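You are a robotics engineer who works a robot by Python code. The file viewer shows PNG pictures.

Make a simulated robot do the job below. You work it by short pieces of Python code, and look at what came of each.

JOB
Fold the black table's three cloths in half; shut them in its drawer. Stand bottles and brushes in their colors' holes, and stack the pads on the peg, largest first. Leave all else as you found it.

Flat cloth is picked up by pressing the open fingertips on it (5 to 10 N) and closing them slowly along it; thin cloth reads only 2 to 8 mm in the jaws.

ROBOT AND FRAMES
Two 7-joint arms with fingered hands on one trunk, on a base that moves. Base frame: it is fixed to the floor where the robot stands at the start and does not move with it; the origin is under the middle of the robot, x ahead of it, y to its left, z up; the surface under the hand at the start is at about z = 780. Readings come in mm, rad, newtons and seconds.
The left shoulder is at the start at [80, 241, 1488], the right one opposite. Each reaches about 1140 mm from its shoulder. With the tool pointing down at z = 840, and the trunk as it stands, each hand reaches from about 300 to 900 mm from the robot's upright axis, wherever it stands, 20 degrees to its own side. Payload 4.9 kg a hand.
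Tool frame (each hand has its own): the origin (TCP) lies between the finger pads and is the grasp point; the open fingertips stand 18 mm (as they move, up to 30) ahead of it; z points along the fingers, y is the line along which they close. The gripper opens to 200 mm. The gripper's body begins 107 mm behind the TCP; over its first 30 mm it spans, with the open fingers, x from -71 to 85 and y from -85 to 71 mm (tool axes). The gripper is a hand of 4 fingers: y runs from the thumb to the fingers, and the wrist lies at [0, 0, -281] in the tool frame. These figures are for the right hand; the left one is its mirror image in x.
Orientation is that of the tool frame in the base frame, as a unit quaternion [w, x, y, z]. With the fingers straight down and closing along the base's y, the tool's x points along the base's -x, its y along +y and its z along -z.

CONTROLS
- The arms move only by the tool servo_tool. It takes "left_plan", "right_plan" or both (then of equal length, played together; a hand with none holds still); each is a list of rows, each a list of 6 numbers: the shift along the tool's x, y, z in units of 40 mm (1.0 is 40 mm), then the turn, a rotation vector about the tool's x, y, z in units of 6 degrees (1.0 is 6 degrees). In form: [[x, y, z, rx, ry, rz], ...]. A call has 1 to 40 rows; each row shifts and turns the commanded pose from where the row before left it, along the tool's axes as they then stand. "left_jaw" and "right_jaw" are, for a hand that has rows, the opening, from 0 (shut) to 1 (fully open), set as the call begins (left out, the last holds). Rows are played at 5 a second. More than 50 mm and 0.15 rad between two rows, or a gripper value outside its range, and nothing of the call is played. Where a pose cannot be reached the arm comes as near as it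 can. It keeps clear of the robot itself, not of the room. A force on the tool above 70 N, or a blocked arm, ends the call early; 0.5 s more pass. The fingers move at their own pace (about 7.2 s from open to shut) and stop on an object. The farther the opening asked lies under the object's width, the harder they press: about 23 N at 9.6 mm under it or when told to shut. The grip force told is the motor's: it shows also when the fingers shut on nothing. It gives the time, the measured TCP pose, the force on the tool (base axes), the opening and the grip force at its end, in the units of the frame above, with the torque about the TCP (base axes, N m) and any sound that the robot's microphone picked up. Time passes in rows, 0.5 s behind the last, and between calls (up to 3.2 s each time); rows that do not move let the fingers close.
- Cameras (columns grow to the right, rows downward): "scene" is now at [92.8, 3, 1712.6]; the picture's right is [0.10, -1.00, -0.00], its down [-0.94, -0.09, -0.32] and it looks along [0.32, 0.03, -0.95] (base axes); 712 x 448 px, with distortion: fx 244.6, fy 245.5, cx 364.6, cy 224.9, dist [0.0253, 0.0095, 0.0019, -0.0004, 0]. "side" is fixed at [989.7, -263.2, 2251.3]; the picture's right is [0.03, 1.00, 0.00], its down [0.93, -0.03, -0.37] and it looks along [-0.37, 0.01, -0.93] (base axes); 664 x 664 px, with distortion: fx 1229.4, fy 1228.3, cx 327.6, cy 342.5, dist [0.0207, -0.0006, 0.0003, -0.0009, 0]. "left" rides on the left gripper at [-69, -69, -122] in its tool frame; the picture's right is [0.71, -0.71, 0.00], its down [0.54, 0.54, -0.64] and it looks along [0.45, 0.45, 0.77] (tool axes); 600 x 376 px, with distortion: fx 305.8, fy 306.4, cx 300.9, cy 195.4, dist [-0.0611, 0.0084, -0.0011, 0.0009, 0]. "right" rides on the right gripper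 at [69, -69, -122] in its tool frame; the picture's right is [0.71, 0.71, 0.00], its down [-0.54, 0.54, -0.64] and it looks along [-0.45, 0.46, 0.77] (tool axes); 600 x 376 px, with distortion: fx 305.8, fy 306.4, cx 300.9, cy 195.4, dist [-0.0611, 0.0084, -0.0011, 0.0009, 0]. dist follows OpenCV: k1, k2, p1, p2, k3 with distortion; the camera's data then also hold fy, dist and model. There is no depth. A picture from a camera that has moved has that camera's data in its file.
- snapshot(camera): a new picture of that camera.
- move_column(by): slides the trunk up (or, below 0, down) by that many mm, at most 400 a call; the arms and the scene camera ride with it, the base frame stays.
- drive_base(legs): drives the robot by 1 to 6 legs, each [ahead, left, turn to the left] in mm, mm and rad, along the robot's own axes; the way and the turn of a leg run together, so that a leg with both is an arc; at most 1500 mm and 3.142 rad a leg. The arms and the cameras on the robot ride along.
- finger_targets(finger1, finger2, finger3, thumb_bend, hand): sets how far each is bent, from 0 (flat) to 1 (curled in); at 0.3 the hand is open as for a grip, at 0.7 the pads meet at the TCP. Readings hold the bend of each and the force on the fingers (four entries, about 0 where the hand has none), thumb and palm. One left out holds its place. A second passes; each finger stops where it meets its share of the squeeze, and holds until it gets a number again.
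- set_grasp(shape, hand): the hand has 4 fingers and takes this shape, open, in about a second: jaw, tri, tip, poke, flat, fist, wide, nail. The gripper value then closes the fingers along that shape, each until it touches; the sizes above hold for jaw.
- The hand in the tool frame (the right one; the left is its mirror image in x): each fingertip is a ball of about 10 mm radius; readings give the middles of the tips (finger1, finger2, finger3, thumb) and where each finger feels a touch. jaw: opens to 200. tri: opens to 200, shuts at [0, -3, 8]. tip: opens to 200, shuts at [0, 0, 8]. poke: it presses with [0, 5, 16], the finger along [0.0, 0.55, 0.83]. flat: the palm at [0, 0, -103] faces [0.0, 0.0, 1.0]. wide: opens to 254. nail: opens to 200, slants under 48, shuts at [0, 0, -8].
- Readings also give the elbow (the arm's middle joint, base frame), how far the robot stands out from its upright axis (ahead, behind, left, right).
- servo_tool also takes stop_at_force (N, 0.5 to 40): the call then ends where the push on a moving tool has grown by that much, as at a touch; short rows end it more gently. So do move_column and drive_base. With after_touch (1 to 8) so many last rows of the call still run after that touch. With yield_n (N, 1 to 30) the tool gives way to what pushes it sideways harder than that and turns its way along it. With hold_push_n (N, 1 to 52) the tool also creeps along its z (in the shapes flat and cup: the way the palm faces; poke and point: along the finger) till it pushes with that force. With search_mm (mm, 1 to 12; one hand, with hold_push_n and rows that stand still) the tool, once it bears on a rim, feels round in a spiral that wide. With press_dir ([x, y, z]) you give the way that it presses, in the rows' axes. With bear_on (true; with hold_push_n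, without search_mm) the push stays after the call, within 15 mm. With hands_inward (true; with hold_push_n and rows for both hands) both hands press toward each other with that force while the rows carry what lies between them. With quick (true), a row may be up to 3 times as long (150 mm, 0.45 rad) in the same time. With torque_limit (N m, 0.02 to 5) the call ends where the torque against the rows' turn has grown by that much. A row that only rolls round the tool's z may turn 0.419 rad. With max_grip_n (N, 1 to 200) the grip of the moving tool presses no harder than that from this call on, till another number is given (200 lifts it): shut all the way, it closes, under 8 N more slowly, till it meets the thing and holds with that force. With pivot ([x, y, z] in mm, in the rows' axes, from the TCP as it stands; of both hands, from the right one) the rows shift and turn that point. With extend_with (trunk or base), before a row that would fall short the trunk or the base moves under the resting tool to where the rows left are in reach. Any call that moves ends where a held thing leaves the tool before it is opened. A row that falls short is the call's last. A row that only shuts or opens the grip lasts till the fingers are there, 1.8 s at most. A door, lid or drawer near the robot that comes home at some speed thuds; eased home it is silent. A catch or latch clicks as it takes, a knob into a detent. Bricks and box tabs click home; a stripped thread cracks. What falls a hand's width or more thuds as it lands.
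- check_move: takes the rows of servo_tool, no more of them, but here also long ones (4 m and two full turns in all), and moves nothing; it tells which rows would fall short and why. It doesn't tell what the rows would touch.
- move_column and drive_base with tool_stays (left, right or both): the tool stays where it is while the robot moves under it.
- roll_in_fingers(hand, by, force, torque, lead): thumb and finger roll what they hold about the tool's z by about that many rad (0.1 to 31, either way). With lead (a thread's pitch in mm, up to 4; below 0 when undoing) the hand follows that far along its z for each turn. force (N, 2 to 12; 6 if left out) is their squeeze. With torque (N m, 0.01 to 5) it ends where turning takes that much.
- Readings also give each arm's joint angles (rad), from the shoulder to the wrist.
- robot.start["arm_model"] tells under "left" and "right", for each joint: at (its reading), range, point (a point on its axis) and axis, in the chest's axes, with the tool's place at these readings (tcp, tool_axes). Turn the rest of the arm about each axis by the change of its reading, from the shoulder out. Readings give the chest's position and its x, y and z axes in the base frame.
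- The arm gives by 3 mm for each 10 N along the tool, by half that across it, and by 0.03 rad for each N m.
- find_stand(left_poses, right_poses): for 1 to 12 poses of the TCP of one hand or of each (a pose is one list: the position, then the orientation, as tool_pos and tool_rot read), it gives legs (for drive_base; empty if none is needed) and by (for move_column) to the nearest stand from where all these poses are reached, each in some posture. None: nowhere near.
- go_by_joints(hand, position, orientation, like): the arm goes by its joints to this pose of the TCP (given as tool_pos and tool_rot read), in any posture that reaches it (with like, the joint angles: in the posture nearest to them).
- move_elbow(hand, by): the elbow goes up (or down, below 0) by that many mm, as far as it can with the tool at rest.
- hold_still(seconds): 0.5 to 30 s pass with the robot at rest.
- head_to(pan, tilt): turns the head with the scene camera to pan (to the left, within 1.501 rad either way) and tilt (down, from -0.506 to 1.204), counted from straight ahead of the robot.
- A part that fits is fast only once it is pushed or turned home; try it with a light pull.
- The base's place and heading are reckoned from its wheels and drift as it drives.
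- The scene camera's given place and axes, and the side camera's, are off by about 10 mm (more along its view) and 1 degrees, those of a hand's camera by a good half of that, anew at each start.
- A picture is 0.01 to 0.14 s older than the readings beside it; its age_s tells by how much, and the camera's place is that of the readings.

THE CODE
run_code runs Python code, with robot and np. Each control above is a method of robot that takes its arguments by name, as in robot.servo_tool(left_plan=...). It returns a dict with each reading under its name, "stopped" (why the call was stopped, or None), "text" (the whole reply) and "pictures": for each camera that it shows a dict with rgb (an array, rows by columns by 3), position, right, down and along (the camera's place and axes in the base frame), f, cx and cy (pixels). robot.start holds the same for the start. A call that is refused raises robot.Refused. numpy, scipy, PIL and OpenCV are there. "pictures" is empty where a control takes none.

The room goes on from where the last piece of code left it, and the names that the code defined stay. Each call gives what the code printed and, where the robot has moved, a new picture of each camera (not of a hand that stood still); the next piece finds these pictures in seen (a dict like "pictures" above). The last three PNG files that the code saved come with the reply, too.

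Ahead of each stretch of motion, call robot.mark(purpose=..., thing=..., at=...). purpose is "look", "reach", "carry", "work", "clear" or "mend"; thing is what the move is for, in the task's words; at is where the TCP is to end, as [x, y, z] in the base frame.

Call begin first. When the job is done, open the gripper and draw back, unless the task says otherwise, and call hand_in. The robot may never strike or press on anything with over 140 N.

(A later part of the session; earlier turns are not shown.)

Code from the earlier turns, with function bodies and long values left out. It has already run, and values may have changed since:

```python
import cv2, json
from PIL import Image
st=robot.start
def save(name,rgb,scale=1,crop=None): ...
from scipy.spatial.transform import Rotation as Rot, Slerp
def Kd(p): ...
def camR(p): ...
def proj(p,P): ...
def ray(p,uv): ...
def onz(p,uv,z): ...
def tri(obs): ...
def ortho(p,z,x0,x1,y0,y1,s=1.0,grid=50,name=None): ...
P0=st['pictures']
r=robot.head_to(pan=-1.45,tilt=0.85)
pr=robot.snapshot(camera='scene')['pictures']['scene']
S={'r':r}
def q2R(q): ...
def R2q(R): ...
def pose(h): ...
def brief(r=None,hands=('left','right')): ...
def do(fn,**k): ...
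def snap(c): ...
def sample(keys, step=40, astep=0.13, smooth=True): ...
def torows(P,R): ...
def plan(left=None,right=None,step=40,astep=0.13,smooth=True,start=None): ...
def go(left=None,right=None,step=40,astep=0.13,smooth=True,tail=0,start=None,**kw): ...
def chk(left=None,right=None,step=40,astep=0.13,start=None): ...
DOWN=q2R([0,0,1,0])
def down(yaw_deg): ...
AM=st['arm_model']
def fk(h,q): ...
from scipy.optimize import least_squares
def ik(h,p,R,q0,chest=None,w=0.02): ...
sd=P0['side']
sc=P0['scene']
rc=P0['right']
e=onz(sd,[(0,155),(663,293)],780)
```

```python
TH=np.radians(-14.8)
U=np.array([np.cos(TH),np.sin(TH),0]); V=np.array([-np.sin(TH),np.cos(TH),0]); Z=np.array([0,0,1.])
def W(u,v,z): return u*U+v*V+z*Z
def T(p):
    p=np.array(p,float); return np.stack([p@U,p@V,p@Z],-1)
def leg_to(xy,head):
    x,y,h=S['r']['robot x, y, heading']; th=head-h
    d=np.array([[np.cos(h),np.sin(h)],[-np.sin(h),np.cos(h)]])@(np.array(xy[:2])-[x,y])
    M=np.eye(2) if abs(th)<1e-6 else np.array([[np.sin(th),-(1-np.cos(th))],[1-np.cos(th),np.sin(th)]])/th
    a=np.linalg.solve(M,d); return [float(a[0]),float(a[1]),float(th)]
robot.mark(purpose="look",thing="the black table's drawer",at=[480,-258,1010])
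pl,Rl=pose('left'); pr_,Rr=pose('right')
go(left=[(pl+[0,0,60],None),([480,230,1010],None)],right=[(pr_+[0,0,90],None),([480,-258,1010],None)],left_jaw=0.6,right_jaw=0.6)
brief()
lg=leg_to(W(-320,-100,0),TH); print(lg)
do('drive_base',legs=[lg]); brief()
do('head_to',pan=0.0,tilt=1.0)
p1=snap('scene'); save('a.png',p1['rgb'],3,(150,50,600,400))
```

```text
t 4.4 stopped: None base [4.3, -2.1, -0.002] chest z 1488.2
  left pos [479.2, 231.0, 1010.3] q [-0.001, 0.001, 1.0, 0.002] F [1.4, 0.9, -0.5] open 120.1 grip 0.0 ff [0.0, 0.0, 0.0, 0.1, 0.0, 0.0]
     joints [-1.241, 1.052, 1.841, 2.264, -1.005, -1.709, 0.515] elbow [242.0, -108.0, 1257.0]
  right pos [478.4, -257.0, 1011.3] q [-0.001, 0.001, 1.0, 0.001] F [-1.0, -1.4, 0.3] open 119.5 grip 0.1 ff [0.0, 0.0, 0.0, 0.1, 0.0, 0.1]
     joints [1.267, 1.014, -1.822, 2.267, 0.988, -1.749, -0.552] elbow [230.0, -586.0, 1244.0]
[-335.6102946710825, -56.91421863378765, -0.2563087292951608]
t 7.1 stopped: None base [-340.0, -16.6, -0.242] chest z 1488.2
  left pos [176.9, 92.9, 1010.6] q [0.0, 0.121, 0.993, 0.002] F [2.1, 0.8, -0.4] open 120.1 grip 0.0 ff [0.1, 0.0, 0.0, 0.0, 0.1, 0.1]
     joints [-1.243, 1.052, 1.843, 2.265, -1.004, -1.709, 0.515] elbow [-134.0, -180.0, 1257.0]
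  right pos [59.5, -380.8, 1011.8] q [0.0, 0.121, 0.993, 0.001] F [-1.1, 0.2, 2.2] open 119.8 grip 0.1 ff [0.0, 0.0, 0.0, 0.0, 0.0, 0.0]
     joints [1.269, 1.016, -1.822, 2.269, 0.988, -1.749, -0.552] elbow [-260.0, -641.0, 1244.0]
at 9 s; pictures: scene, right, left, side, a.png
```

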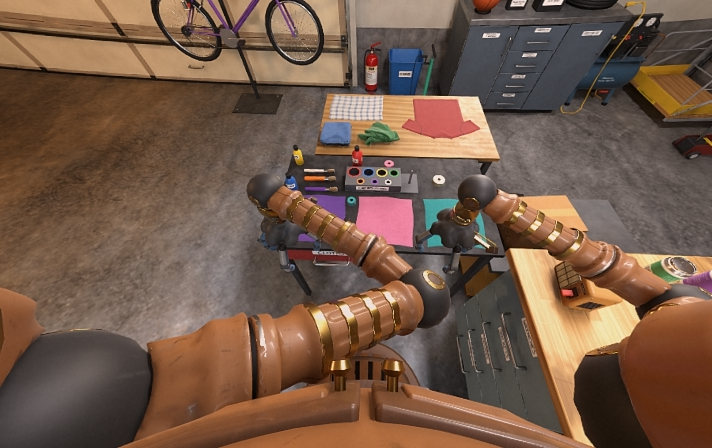

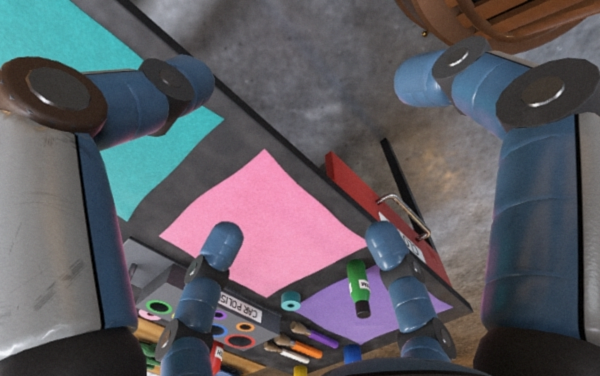

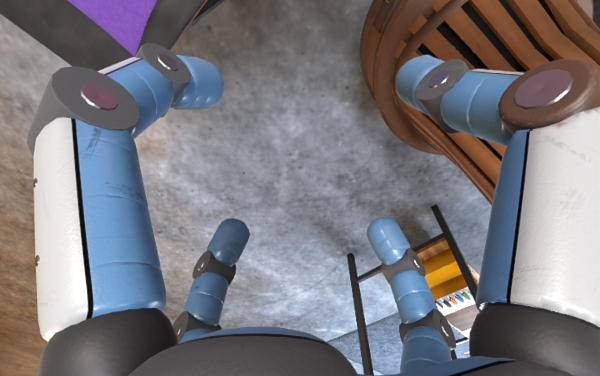

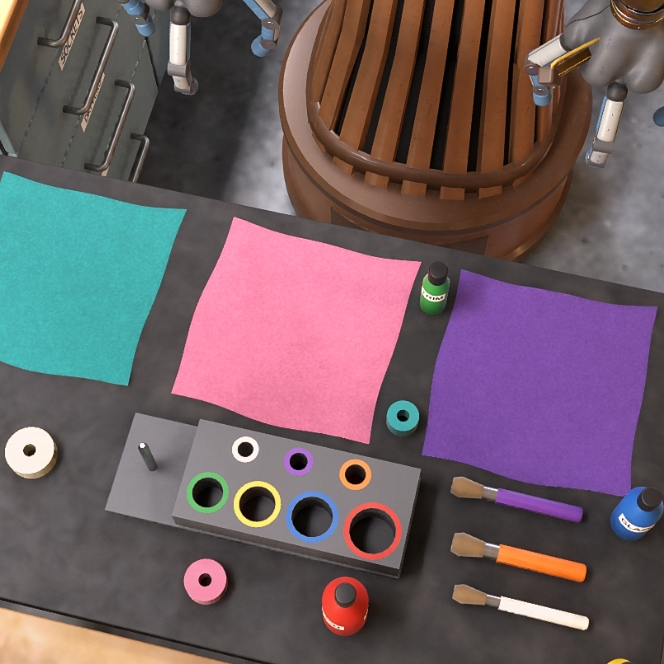

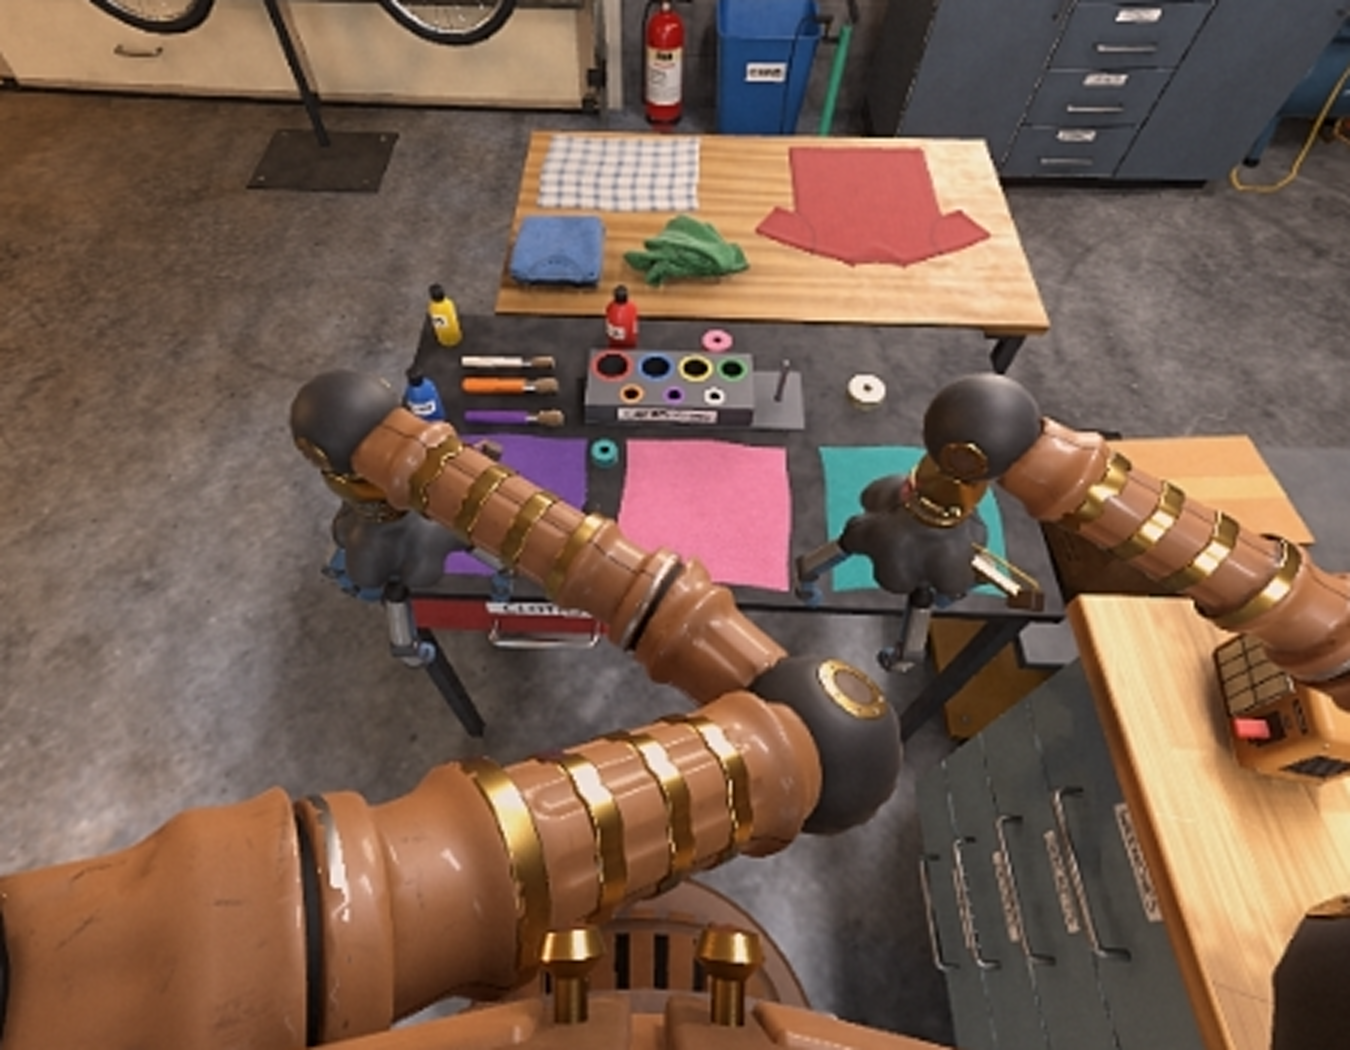

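```python
P1={c:snap(c) for c in ('scene','right','left','side')}
print(S['r']['text'])
save('a.png',P1['right']['rgb'],6,(290,120,500,340))
save('b.png',P1['scene']['rgb'],8,(260,200,400,300))
def orthoT(p,z,u0,u1,v0,v1,s=1.0,grid=50,name=None):
    q=dict(p)
    for k in ('position','right','down','along'): q[k]=T(p[k])
    return ortho(q,z,u0,u1,v0,v1,s,grid,name)
orthoT(P1['side'],780,200,900,-750,400,1.3,name='c.png')
```

```text
t: 9.1
left_tool_pos: [178.1, 93.0, 1010.0]
left_tool_rot: [-0.001, 0.121, 0.993, 0.002]
left_ft_force: [0.6, 1.3, -0.2]
left_ft_torque: [-0.29, 0.0, 0.04]
left_opening: 120.1
left_gripper_force: 0.0
left_shape: jaw
left_bend: [0.46, 0.46, 0.46, 0.46]
left_finger forces: [0.0, 0.1, 0.0, 0.0, 0.0, 0.0]
left_fingertips: [[-70.5, 0.6, 7.8], [0.0, 69.6, 8.4], [70.4, 0.2, 7.6], [0.0, -69.6, 7.8]]
left_joint angles: [-1.241, 1.052, 1.841, 2.264, -1.004, -1.709, 0.515]
left_elbow: [-134.0, -180.0, 1257.0]
right_tool_pos: [60.7, -380.9, 1011.5]
right_tool_rot: [-0.001, 0.121, 0.993, 0.001]
right_ft_force: [-1.3, -0.7, 0.5]
right_ft_torque: [0.17, -0.17, 0.08]
right_opening: 119.8
right_gripper_force: 0.0
right_shape: jaw
right_bend: [0.46, 0.46, 0.46, 0.46]
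right_finger forces: [0.1, 0.0, 0.1, 0.0, 0.0, 0.1]
right_fingertips: [[69.9, -0.2, 8.5], [0.4, 68.7, 8.2], [-69.6, 0.1, 8.1], [0.4, -70.6, 8.0]]
right_joint angles: [1.269, 1.016, -1.822, 2.269, 0.988, -1.749, -0.552]
right_elbow: [-259.0, -641.0, 1244.0]
trunk travel left (down, up): [-506.0, 334.0]
robot x, y, heading: [-340.0, -16.5, -0.24]
stands out: [580.0, 300.0, 340.0, 680.0]
chest position: [-338.2, -20.7, 1488.2]
chest axes: [[0.971, -0.2392, -0.0032], [0.2392, 0.971, 0.0021], [0.0026, -0.0028, 1.0]]
head pan, tilt: [0.0, 1.0]
at 9 s; pictures: a.png, b.png, c.png
```

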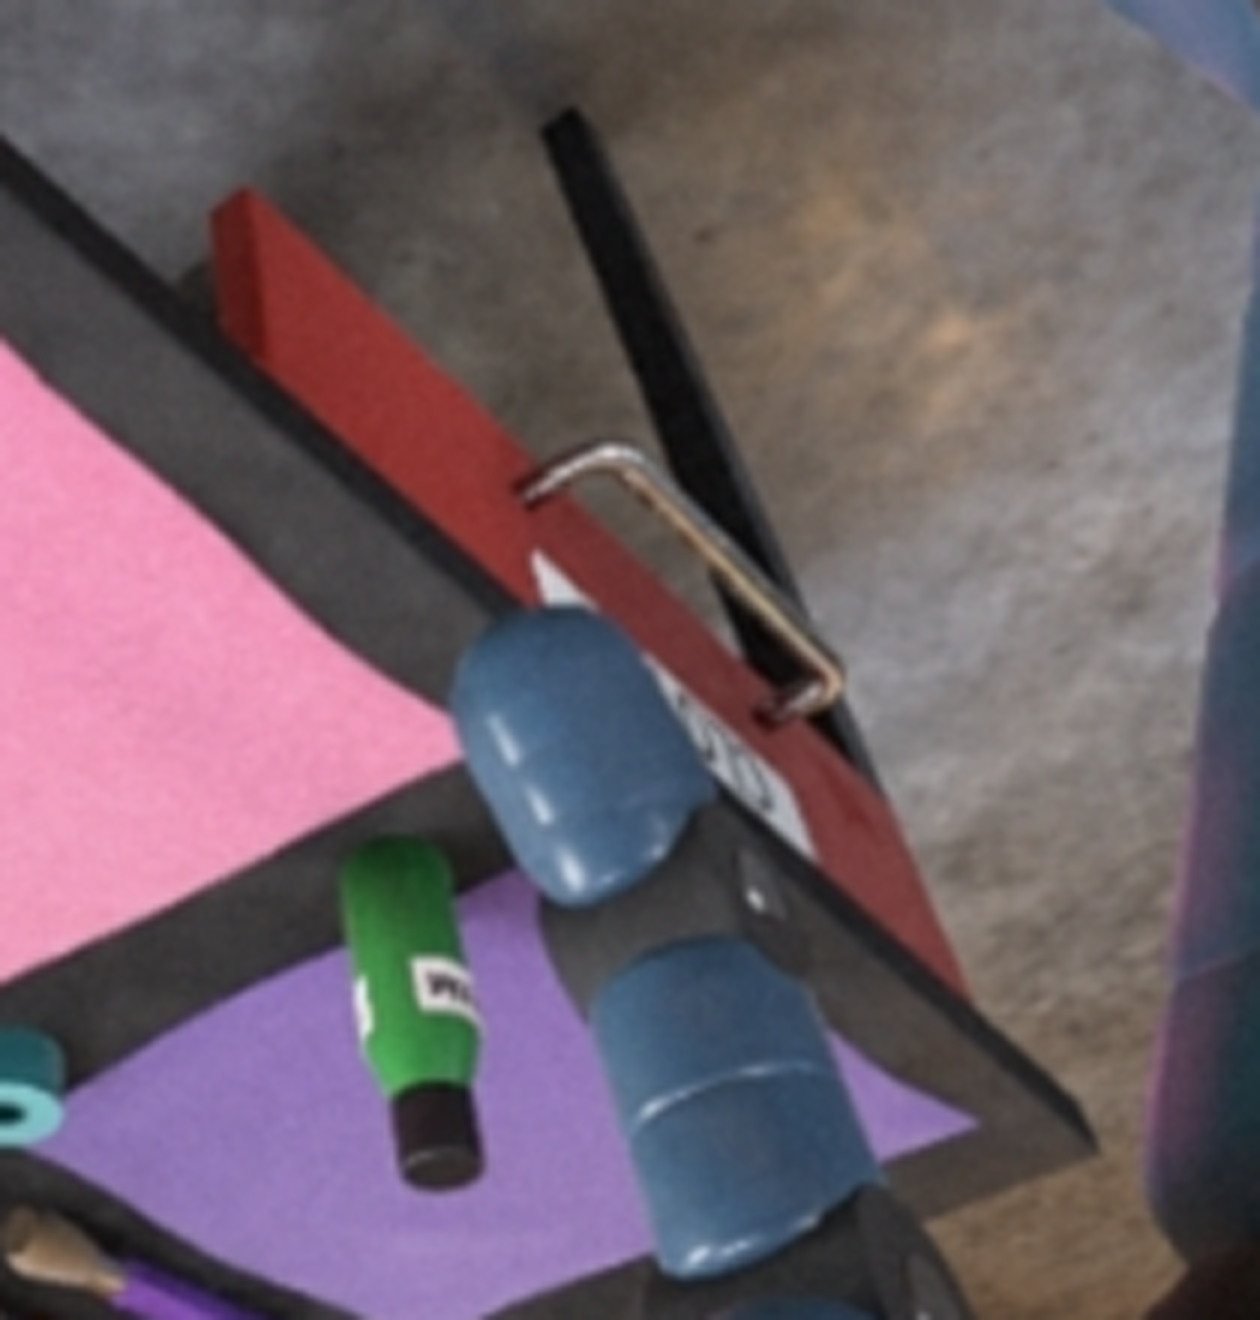

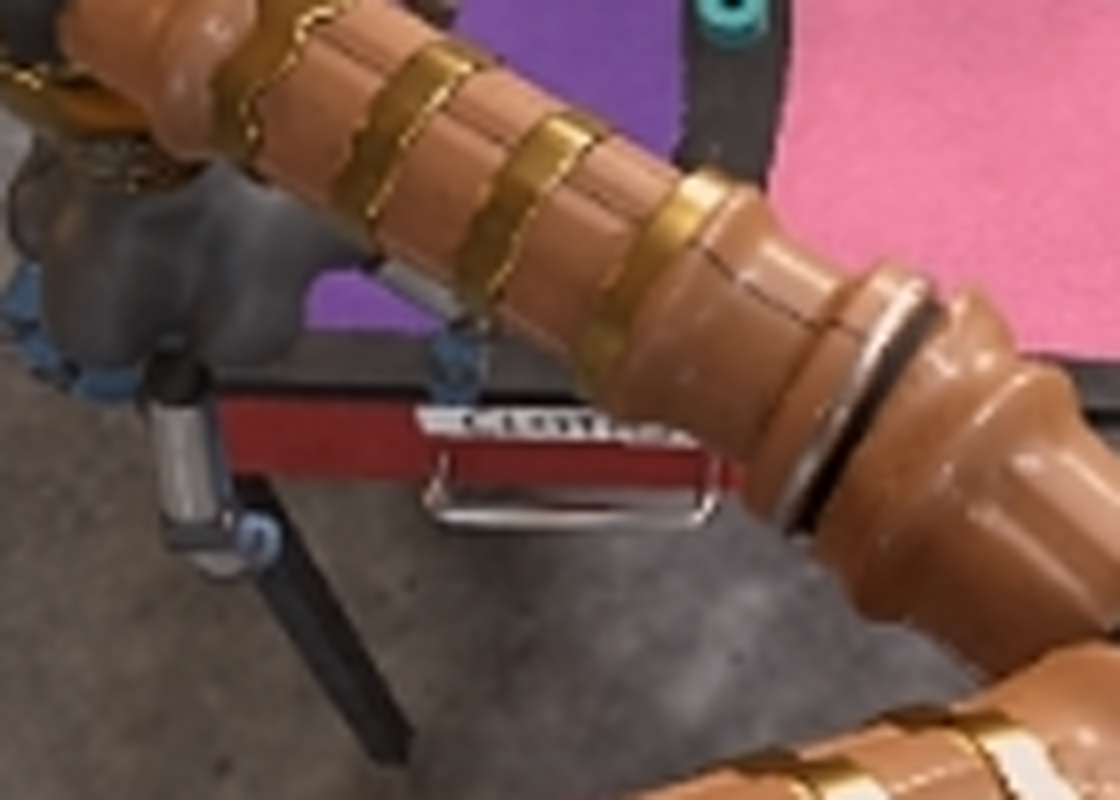

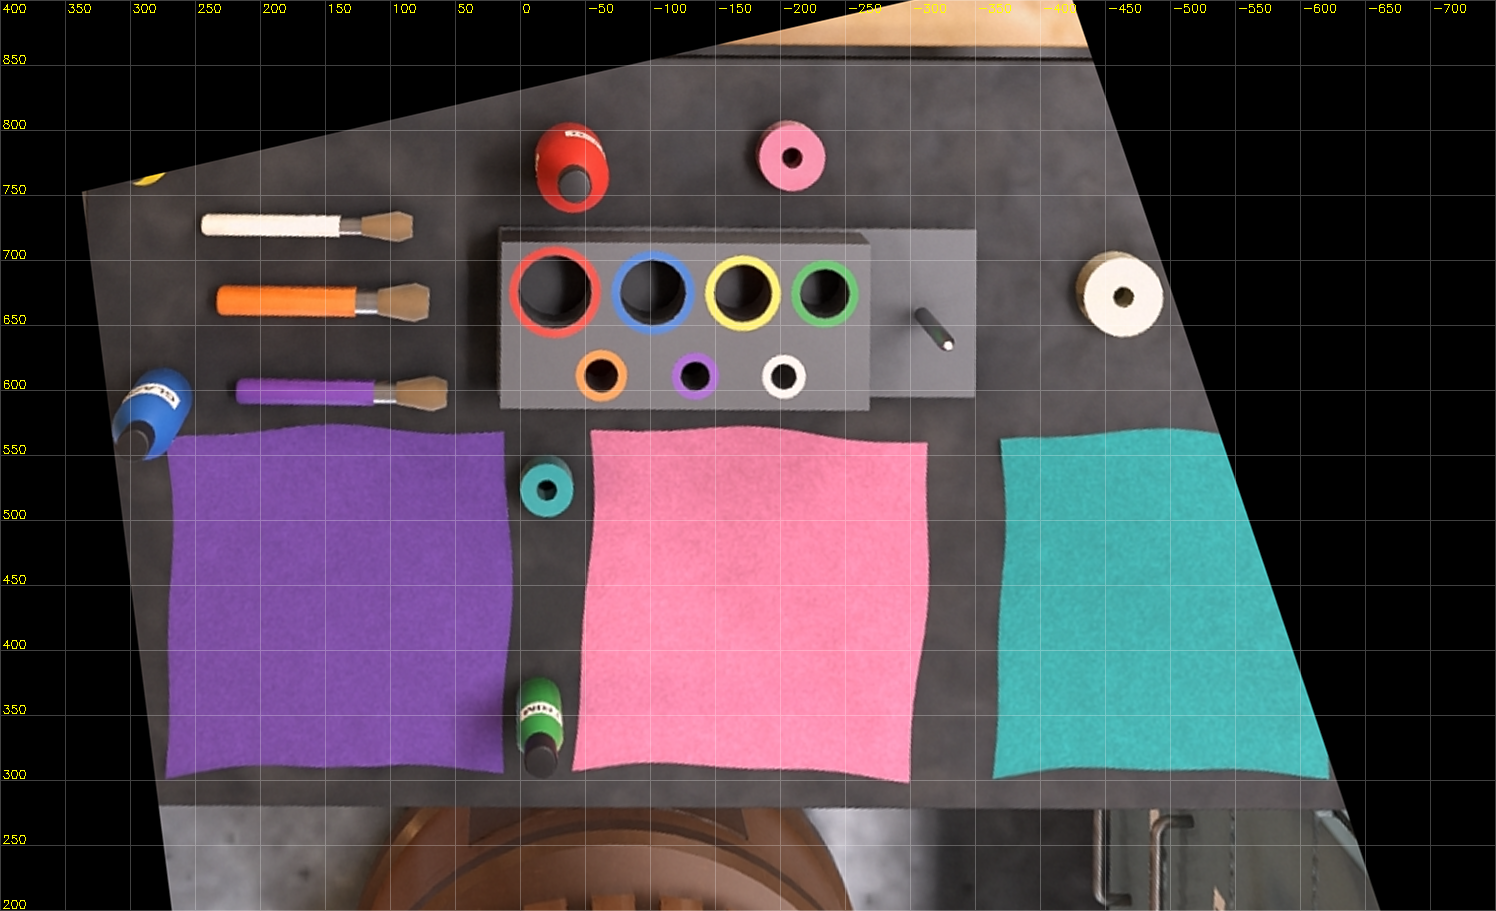

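```python
from scipy.ndimage import map_coordinates, gaussian_filter, gaussian_filter1d
def samp(p,P,img=None):
    uv=proj(p,P.reshape(-1,3)); im=(p['rgb'] if img is None else img).astype(float)
    o=np.stack([map_coordinates(im[...,c],[uv[:,1],uv[:,0]],order=1,mode='nearest') for c in range(3)],-1)
    return o.reshape(P.shape[:-1]+(3,))
def circ(p,uv,z,r0,w=4,angs=None,it=3,fixr=False):
    c=onz(p,uv,z)[0]; r=r0
    a=np.radians(np.arange(0,360,4.) if angs is None else np.array(angs,float))
    for k in range(it):
        rs=np.linspace(r-w,r+w,41)
        P=c+np.stack([np.outer(np.cos(a),rs),np.outer(np.sin(a),rs),np.zeros((len(a),41))],-1)
        I=samp(p,P); g=np.linalg.norm(gaussian_filter1d(I,2,axis=1,order=1),axis=-1)
        j=g.argmax(1); E=P[np.arange(len(a)),j][:,:2]; wt=g.max(1); ok=(j>0)&(j<40)&(wt>0.35*np.median(wt))
        s=least_squares(lambda x:np.linalg.norm(E[ok]-x[:2],axis=1)-(r0 if fixr else x[2]),[c[0],c[1],r],loss='cauchy',f_scale=0.4)
        c=np.array([s.x[0],s.x[1],z]); r=r0 if fixr else s.x[2]; w=max(2.5,w*0.7)
    return proj(p,c)[0],r,float(np.median(np.abs(s.fun)))
def montage(items,name,half=14,sc=7,cols=7):
    tiles=[]
    for lab,p,uv in items:
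        M=np.array([[sc,0,half*sc-uv[0]*sc],[0,sc,half*sc-uv[1]*sc]],float)
        t=cv2.warpAffine(p['rgb'],M,(2*half*sc,2*half*sc),flags=cv2.INTER_CUBIC)
        c=half*sc; cv2.drawMarker(t,(c,c),(255,255,0),cv2.MARKER_CROSS,14,1); cv2.putText(t,lab,(2,12),0,0.42,(255,255,255),1); t[-1]=0;t[:,-1]=0
        tiles.append(t)
    while len(tiles)%cols: tiles.append(np.zeros_like(tiles[0]))
    Image.fromarray(np.vstack([np.hstack(tiles[i:i+cols]) for i in range(0,len(tiles),cols)])).save(name)
VIEWS={'side1':('side',None,P1['side']),'sc0':('scene',0,P0['scene']),'r0':('right',0,P0['right']),'l0':('left',0,P0['left']),'scp':('scene',0,pr),'sc1':('scene',1,P1['scene']),'r1':('right',1,P1['right']),'l1':('left',1,P1['left'])}
OB={}
def ob(view,name,uv,sig=0.7): OB[(view,name)]=(np.array(uv,float),sig)
ringR={'red':34.5,'blue':31.5,'yellow':28,'green':25,'orange':19.5,'purple':18,'white':16.5}
guess={'side1':{'red':(372.5,530.5),'blue':(312,517),'yellow':(257,504),'green':(207.5,492),'orange':(355,474),'purple':(298,461),'white':(245.5,449)},
 'r0':{'red':(259,264),'blue':(201,211),'yellow':(131,141),'orange':(301,215),'purple':(243,141),'white':(164,39)},
 'sc0':{'red':(429.3,171.7),'white':(466.4,198.8),'orange':(433,187.5)},
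 'sc1':{'red':(353.5,171.5),'blue':(368,172),'yellow':(381.5,172.3),'green':(394,172.8),'orange':(360.3,181),'purple':(374.5,181.3),'white':(387.8,181.7)},
 'r1':{'green':(157.5,307),'yellow':(186,319)}}
guess['r1']={'green':(157.5,307),'red':(240,341),'orange':(244.5,327.5),'purple':(218,315)}
for v,g in guess.items():
    for n,uv in g.items():
        c,rr,e=circ(VIEWS[v][2],uv,825,ringR[n]-1 if v in('side1','r0') else ringR[n]-7,w=3.5)
        print(v,n,c,round(rr,1),round(e,2)); ob(v,'ring_'+n,c,0.4)
man={'side1':{'pu_nl':(657,307),'pu_nr':(461,269.5),'pu_fr':(422.5,455),'pi_nl':(421,261.5),'pi_nr':(234,217),'pi_fl':(369,443.5),'pi_fr':(171.5,392.5),'te_nl':(186,209),'te_nr':(4,171.5),'te_fl':(128,385),'pl_nr':(135.5,413),'pl_fr':(105,510)},
 'sc0':{'pu_nl':(327,233.5),'pu_fr':(409,198),'pi_fl':(424.5,204),'pi_fr':(486.5,227.5),'te_fl':(501,232.5),'pl_nr':(498.5,222.5),'tb_nl':(310,233)},
 'r0':{'pi_fl':(364,151),'pu_fr':(394,205)},
 'l0':{'pu_nl':(444.5,209),'tb_nl':(396,238)},
 'sc1':{'pi_fl':(359,196.3),'pi_fr':(412,199),'pi_nr':(412.5,246.3),'te_fl':(423,198.7),'te_nl':(427.3,246.5),'pu_fr':(345.7,195.7),'pl_nr':(417.7,192),'te_nr':(485.5,248.5)},
 'r1':{'pi_nr':(265,148.5),'pi_fr':(159,236),'pi_fl':(267,297),'te_nl':(224,118),'te_fl':(128,221),'pu_nl':(453,307),'tb_nl':(473,311.5)},
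 'l1':{'pu_nl':(135,55)}}
items=[]
for v,g in man.items():
    for n,uv in g.items(): ob(v,n,uv)
montage([(v+' '+n,VIEWS[v][2],uv) for (v,n),(uv,s) in OB.items() if not n.startswith('ring')],'a.png')
montage([(v+' '+n[5:],VIEWS[v][2],uv) for (v,n),(uv,s) in OB.items() if n.startswith('ring')],'b.png',half=24,sc=4)
```

```text
side1 red [372.  530.3] 34.1 0.13
side1 blue [311.6 516.2] 31.0 0.13
side1 yellow [256.8 503.5] 28.1 0.13
side1 green [207.2 491.9] 25.0 0.13
side1 orange [354.8 474. ] 19.1 0.13
side1 purple [298. 461.] 17.5 0.13
side1 white [245.  448.8] 16.3 0.12
r0 red [258.1 266.1] 34.7 0.13
r0 blue [200.7 212.5] 31.5 0.13
r0 yellow [128.1 143.1] 28.5 0.1
r0 orange [300.6 214.8] 19.4 0.12
r0 purple [242.9 141.8] 17.8 0.11
r0 white [163.7  40.3] 16.4 0.01
sc0 red [429.2 171.6] 27.1 0.58
sc0 white [466.  198.8] 8.7 0.24
sc0 orange [432.8 187.2] 11.9 0.73
sc1 red [353.6 171.4] 26.0 0.97
sc1 blue [368.1 171.9] 22.2 0.65
sc1 yellow [381.3 172.3] 20.0 0.64
sc1 green [393.5 172.5] 17.5 0.8
sc1 orange [360.  180.7] 11.1 0.68
sc1 purple [374.5 181.1] 8.5 0.51
sc1 white [388.  181.7] 6.0 0.52
r1 green [158.7 306.7] 17.8 0.56
r1 red [239.4 340.8] 26.7 0.71
r1 orange [244.9 326.6] 11.7 0.36
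r1 purple [218.5 314.8] 8.1 0.44
at 9 s; pictures: a.png, b.png
```

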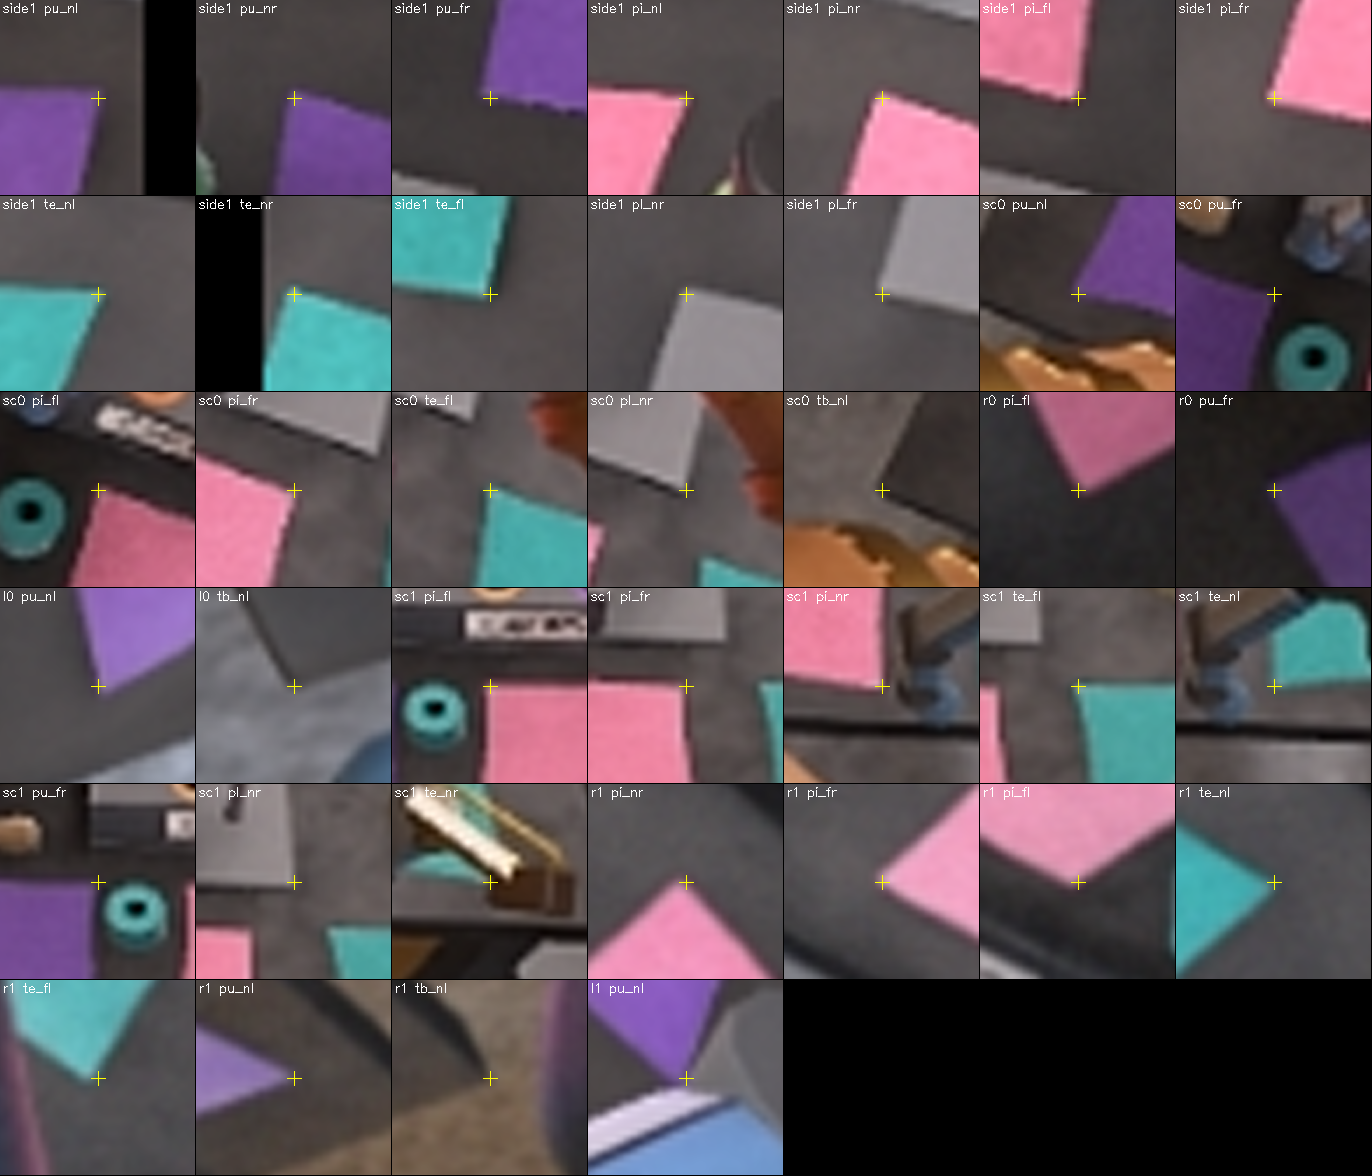

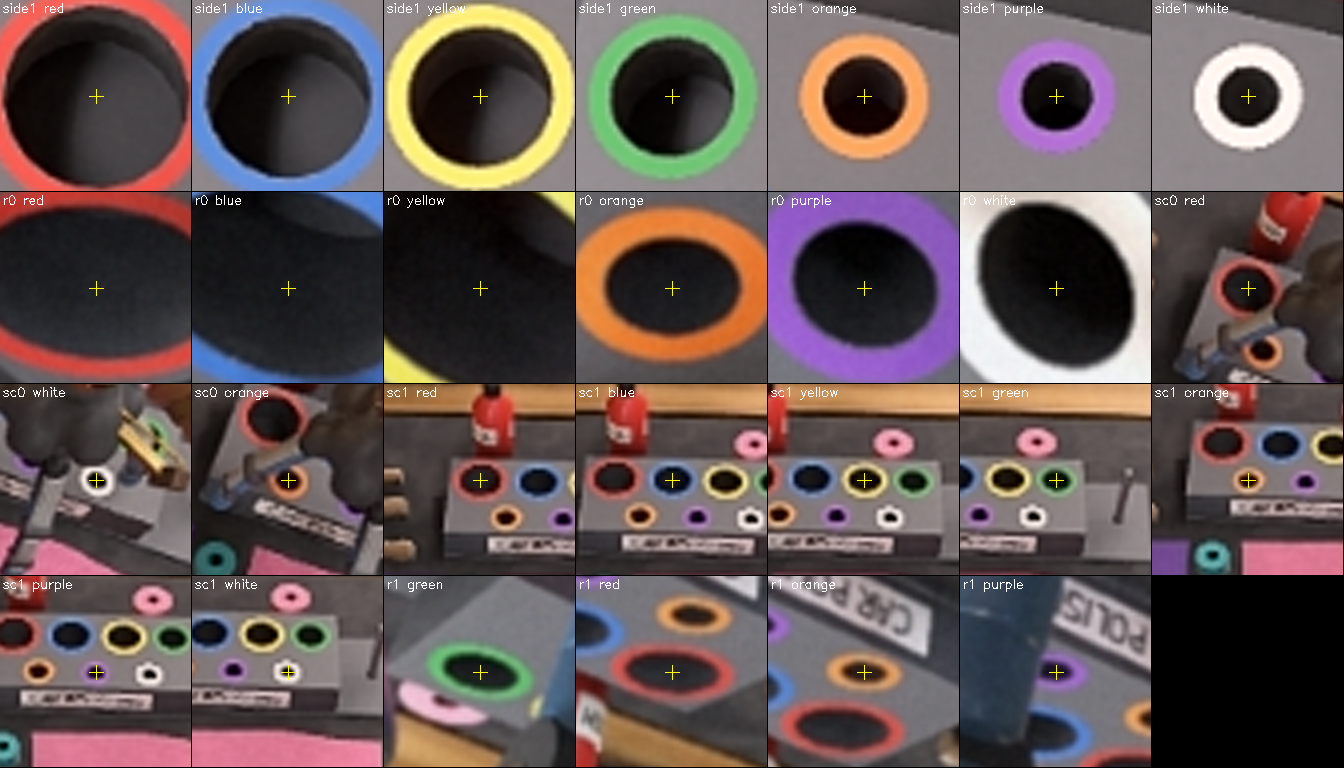

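```python
from scipy.special import erf
def wedge(p,uv,R=7):
    im=p['rgb'].astype(float); H,Wd=im.shape[:2]
    a=np.radians(np.arange(0,360,5.))
    pr_=np.stack([map_coordinates(im[...,c],[uv[1]+R*.8*np.sin(a),uv[0]+R*.8*np.cos(a)],order=1,mode='nearest') for c in range(3)],-1)
    best=None
    for i in range(72):
        for n in range(8,30):
            m=np.zeros(72,bool); m[(i+np.arange(n))%72]=1
            e=((pr_[m]-pr_[m].mean(0))**2).sum()+((pr_[~m]-pr_[~m].mean(0))**2).sum()
            if best is None or e<best[0]: best=(e,np.radians(i*5-2.5),np.radians((i+n)*5-2.5))
    Y,X=np.mgrid[0:H,0:Wd]; m=np.hypot(X-uv[0],Y-uv[1])<=R; X=X[m];Y=Y[m]; I=im[m]
    def f(x):
        d1=-(X-x[0])*np.sin(x[2])+(Y-x[1])*np.cos(x[2]); d2=(X-x[0])*np.sin(x[3])-(Y-x[1])*np.cos(x[3])
        w=(1+erf(d1/x[4]))*(1+erf(d2/x[4]))/4; A=np.c_[w,1-w]
        return (A@np.linalg.lstsq(A,I,rcond=None)[0]-I).ravel()
    s=least_squares(f,[uv[0],uv[1],best[1],best[2],1.0],loss='soft_l1',f_scale=8)
    return s.x[:2]
del OB[('sc1','te_nr')]; del OB[('sc1','te_nl')]; del OB[('l1','pu_nl')]
ob('l1','pu_nl',(134.3,56.5),1.0); ob('r1','tb_nl',(473,311.5),1.0)
for (v,n),(uv,s) in list(OB.items()):
    if n.startswith('ring') or v=='l1' or (v,n)==('r1','tb_nl'): continue
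    c=wedge(VIEWS[v][2],uv,5 if v.startswith('sc') else 7)
    if np.linalg.norm(c-uv)<2.5: ob(v,n,c,0.4)
    else: print('kept',v,n,c-uv)
def tipsW(r,h):
    return np.array(r[h+'_tool_pos'])+q2R(r[h+'_tool_rot']).apply(np.array(r[h+'_fingertips']))
def drawtips(p,tips,sc=2,rad=10):
    im=cv2.resize(p['rgb'],None,fx=sc,fy=sc,interpolation=cv2.INTER_CUBIC)
    for t in tips:
        d=t-p['position']; L=np.linalg.norm(d); d/=L; a=np.cross(d,[0.3,0.5,0.8]); a/=np.linalg.norm(a); b=np.cross(d,a)
        an=np.linspace(0,2*np.pi,40); uv=proj(p,t+rad*(np.outer(np.cos(an),a)+np.outer(np.sin(an),b)))
        if np.isfinite(uv).all(): cv2.polylines(im,[np.round(((uv+.5)*sc-.5)*16).astype(np.int32)],True,(255,255,0),1,cv2.LINE_AA,4)
    return im
R1=S['r']
Image.fromarray(np.vstack([drawtips(P1['right'],tipsW(R1,'right')),drawtips(P1['left'],tipsW(R1,'left'))])).save('a.png')
Image.fromarray(drawtips(P0['side'],np.r_[tipsW(st,'right'),tipsW(st,'left')],3)[1100:1700,500:]).save('b.png')
Image.fromarray(drawtips(P1['side'],np.r_[tipsW(R1,'right'),tipsW(R1,'left')],3)[:600,250:]).save('c.png')
```

```text
at 9 s; pictures: a.png, b.png, c.png
```

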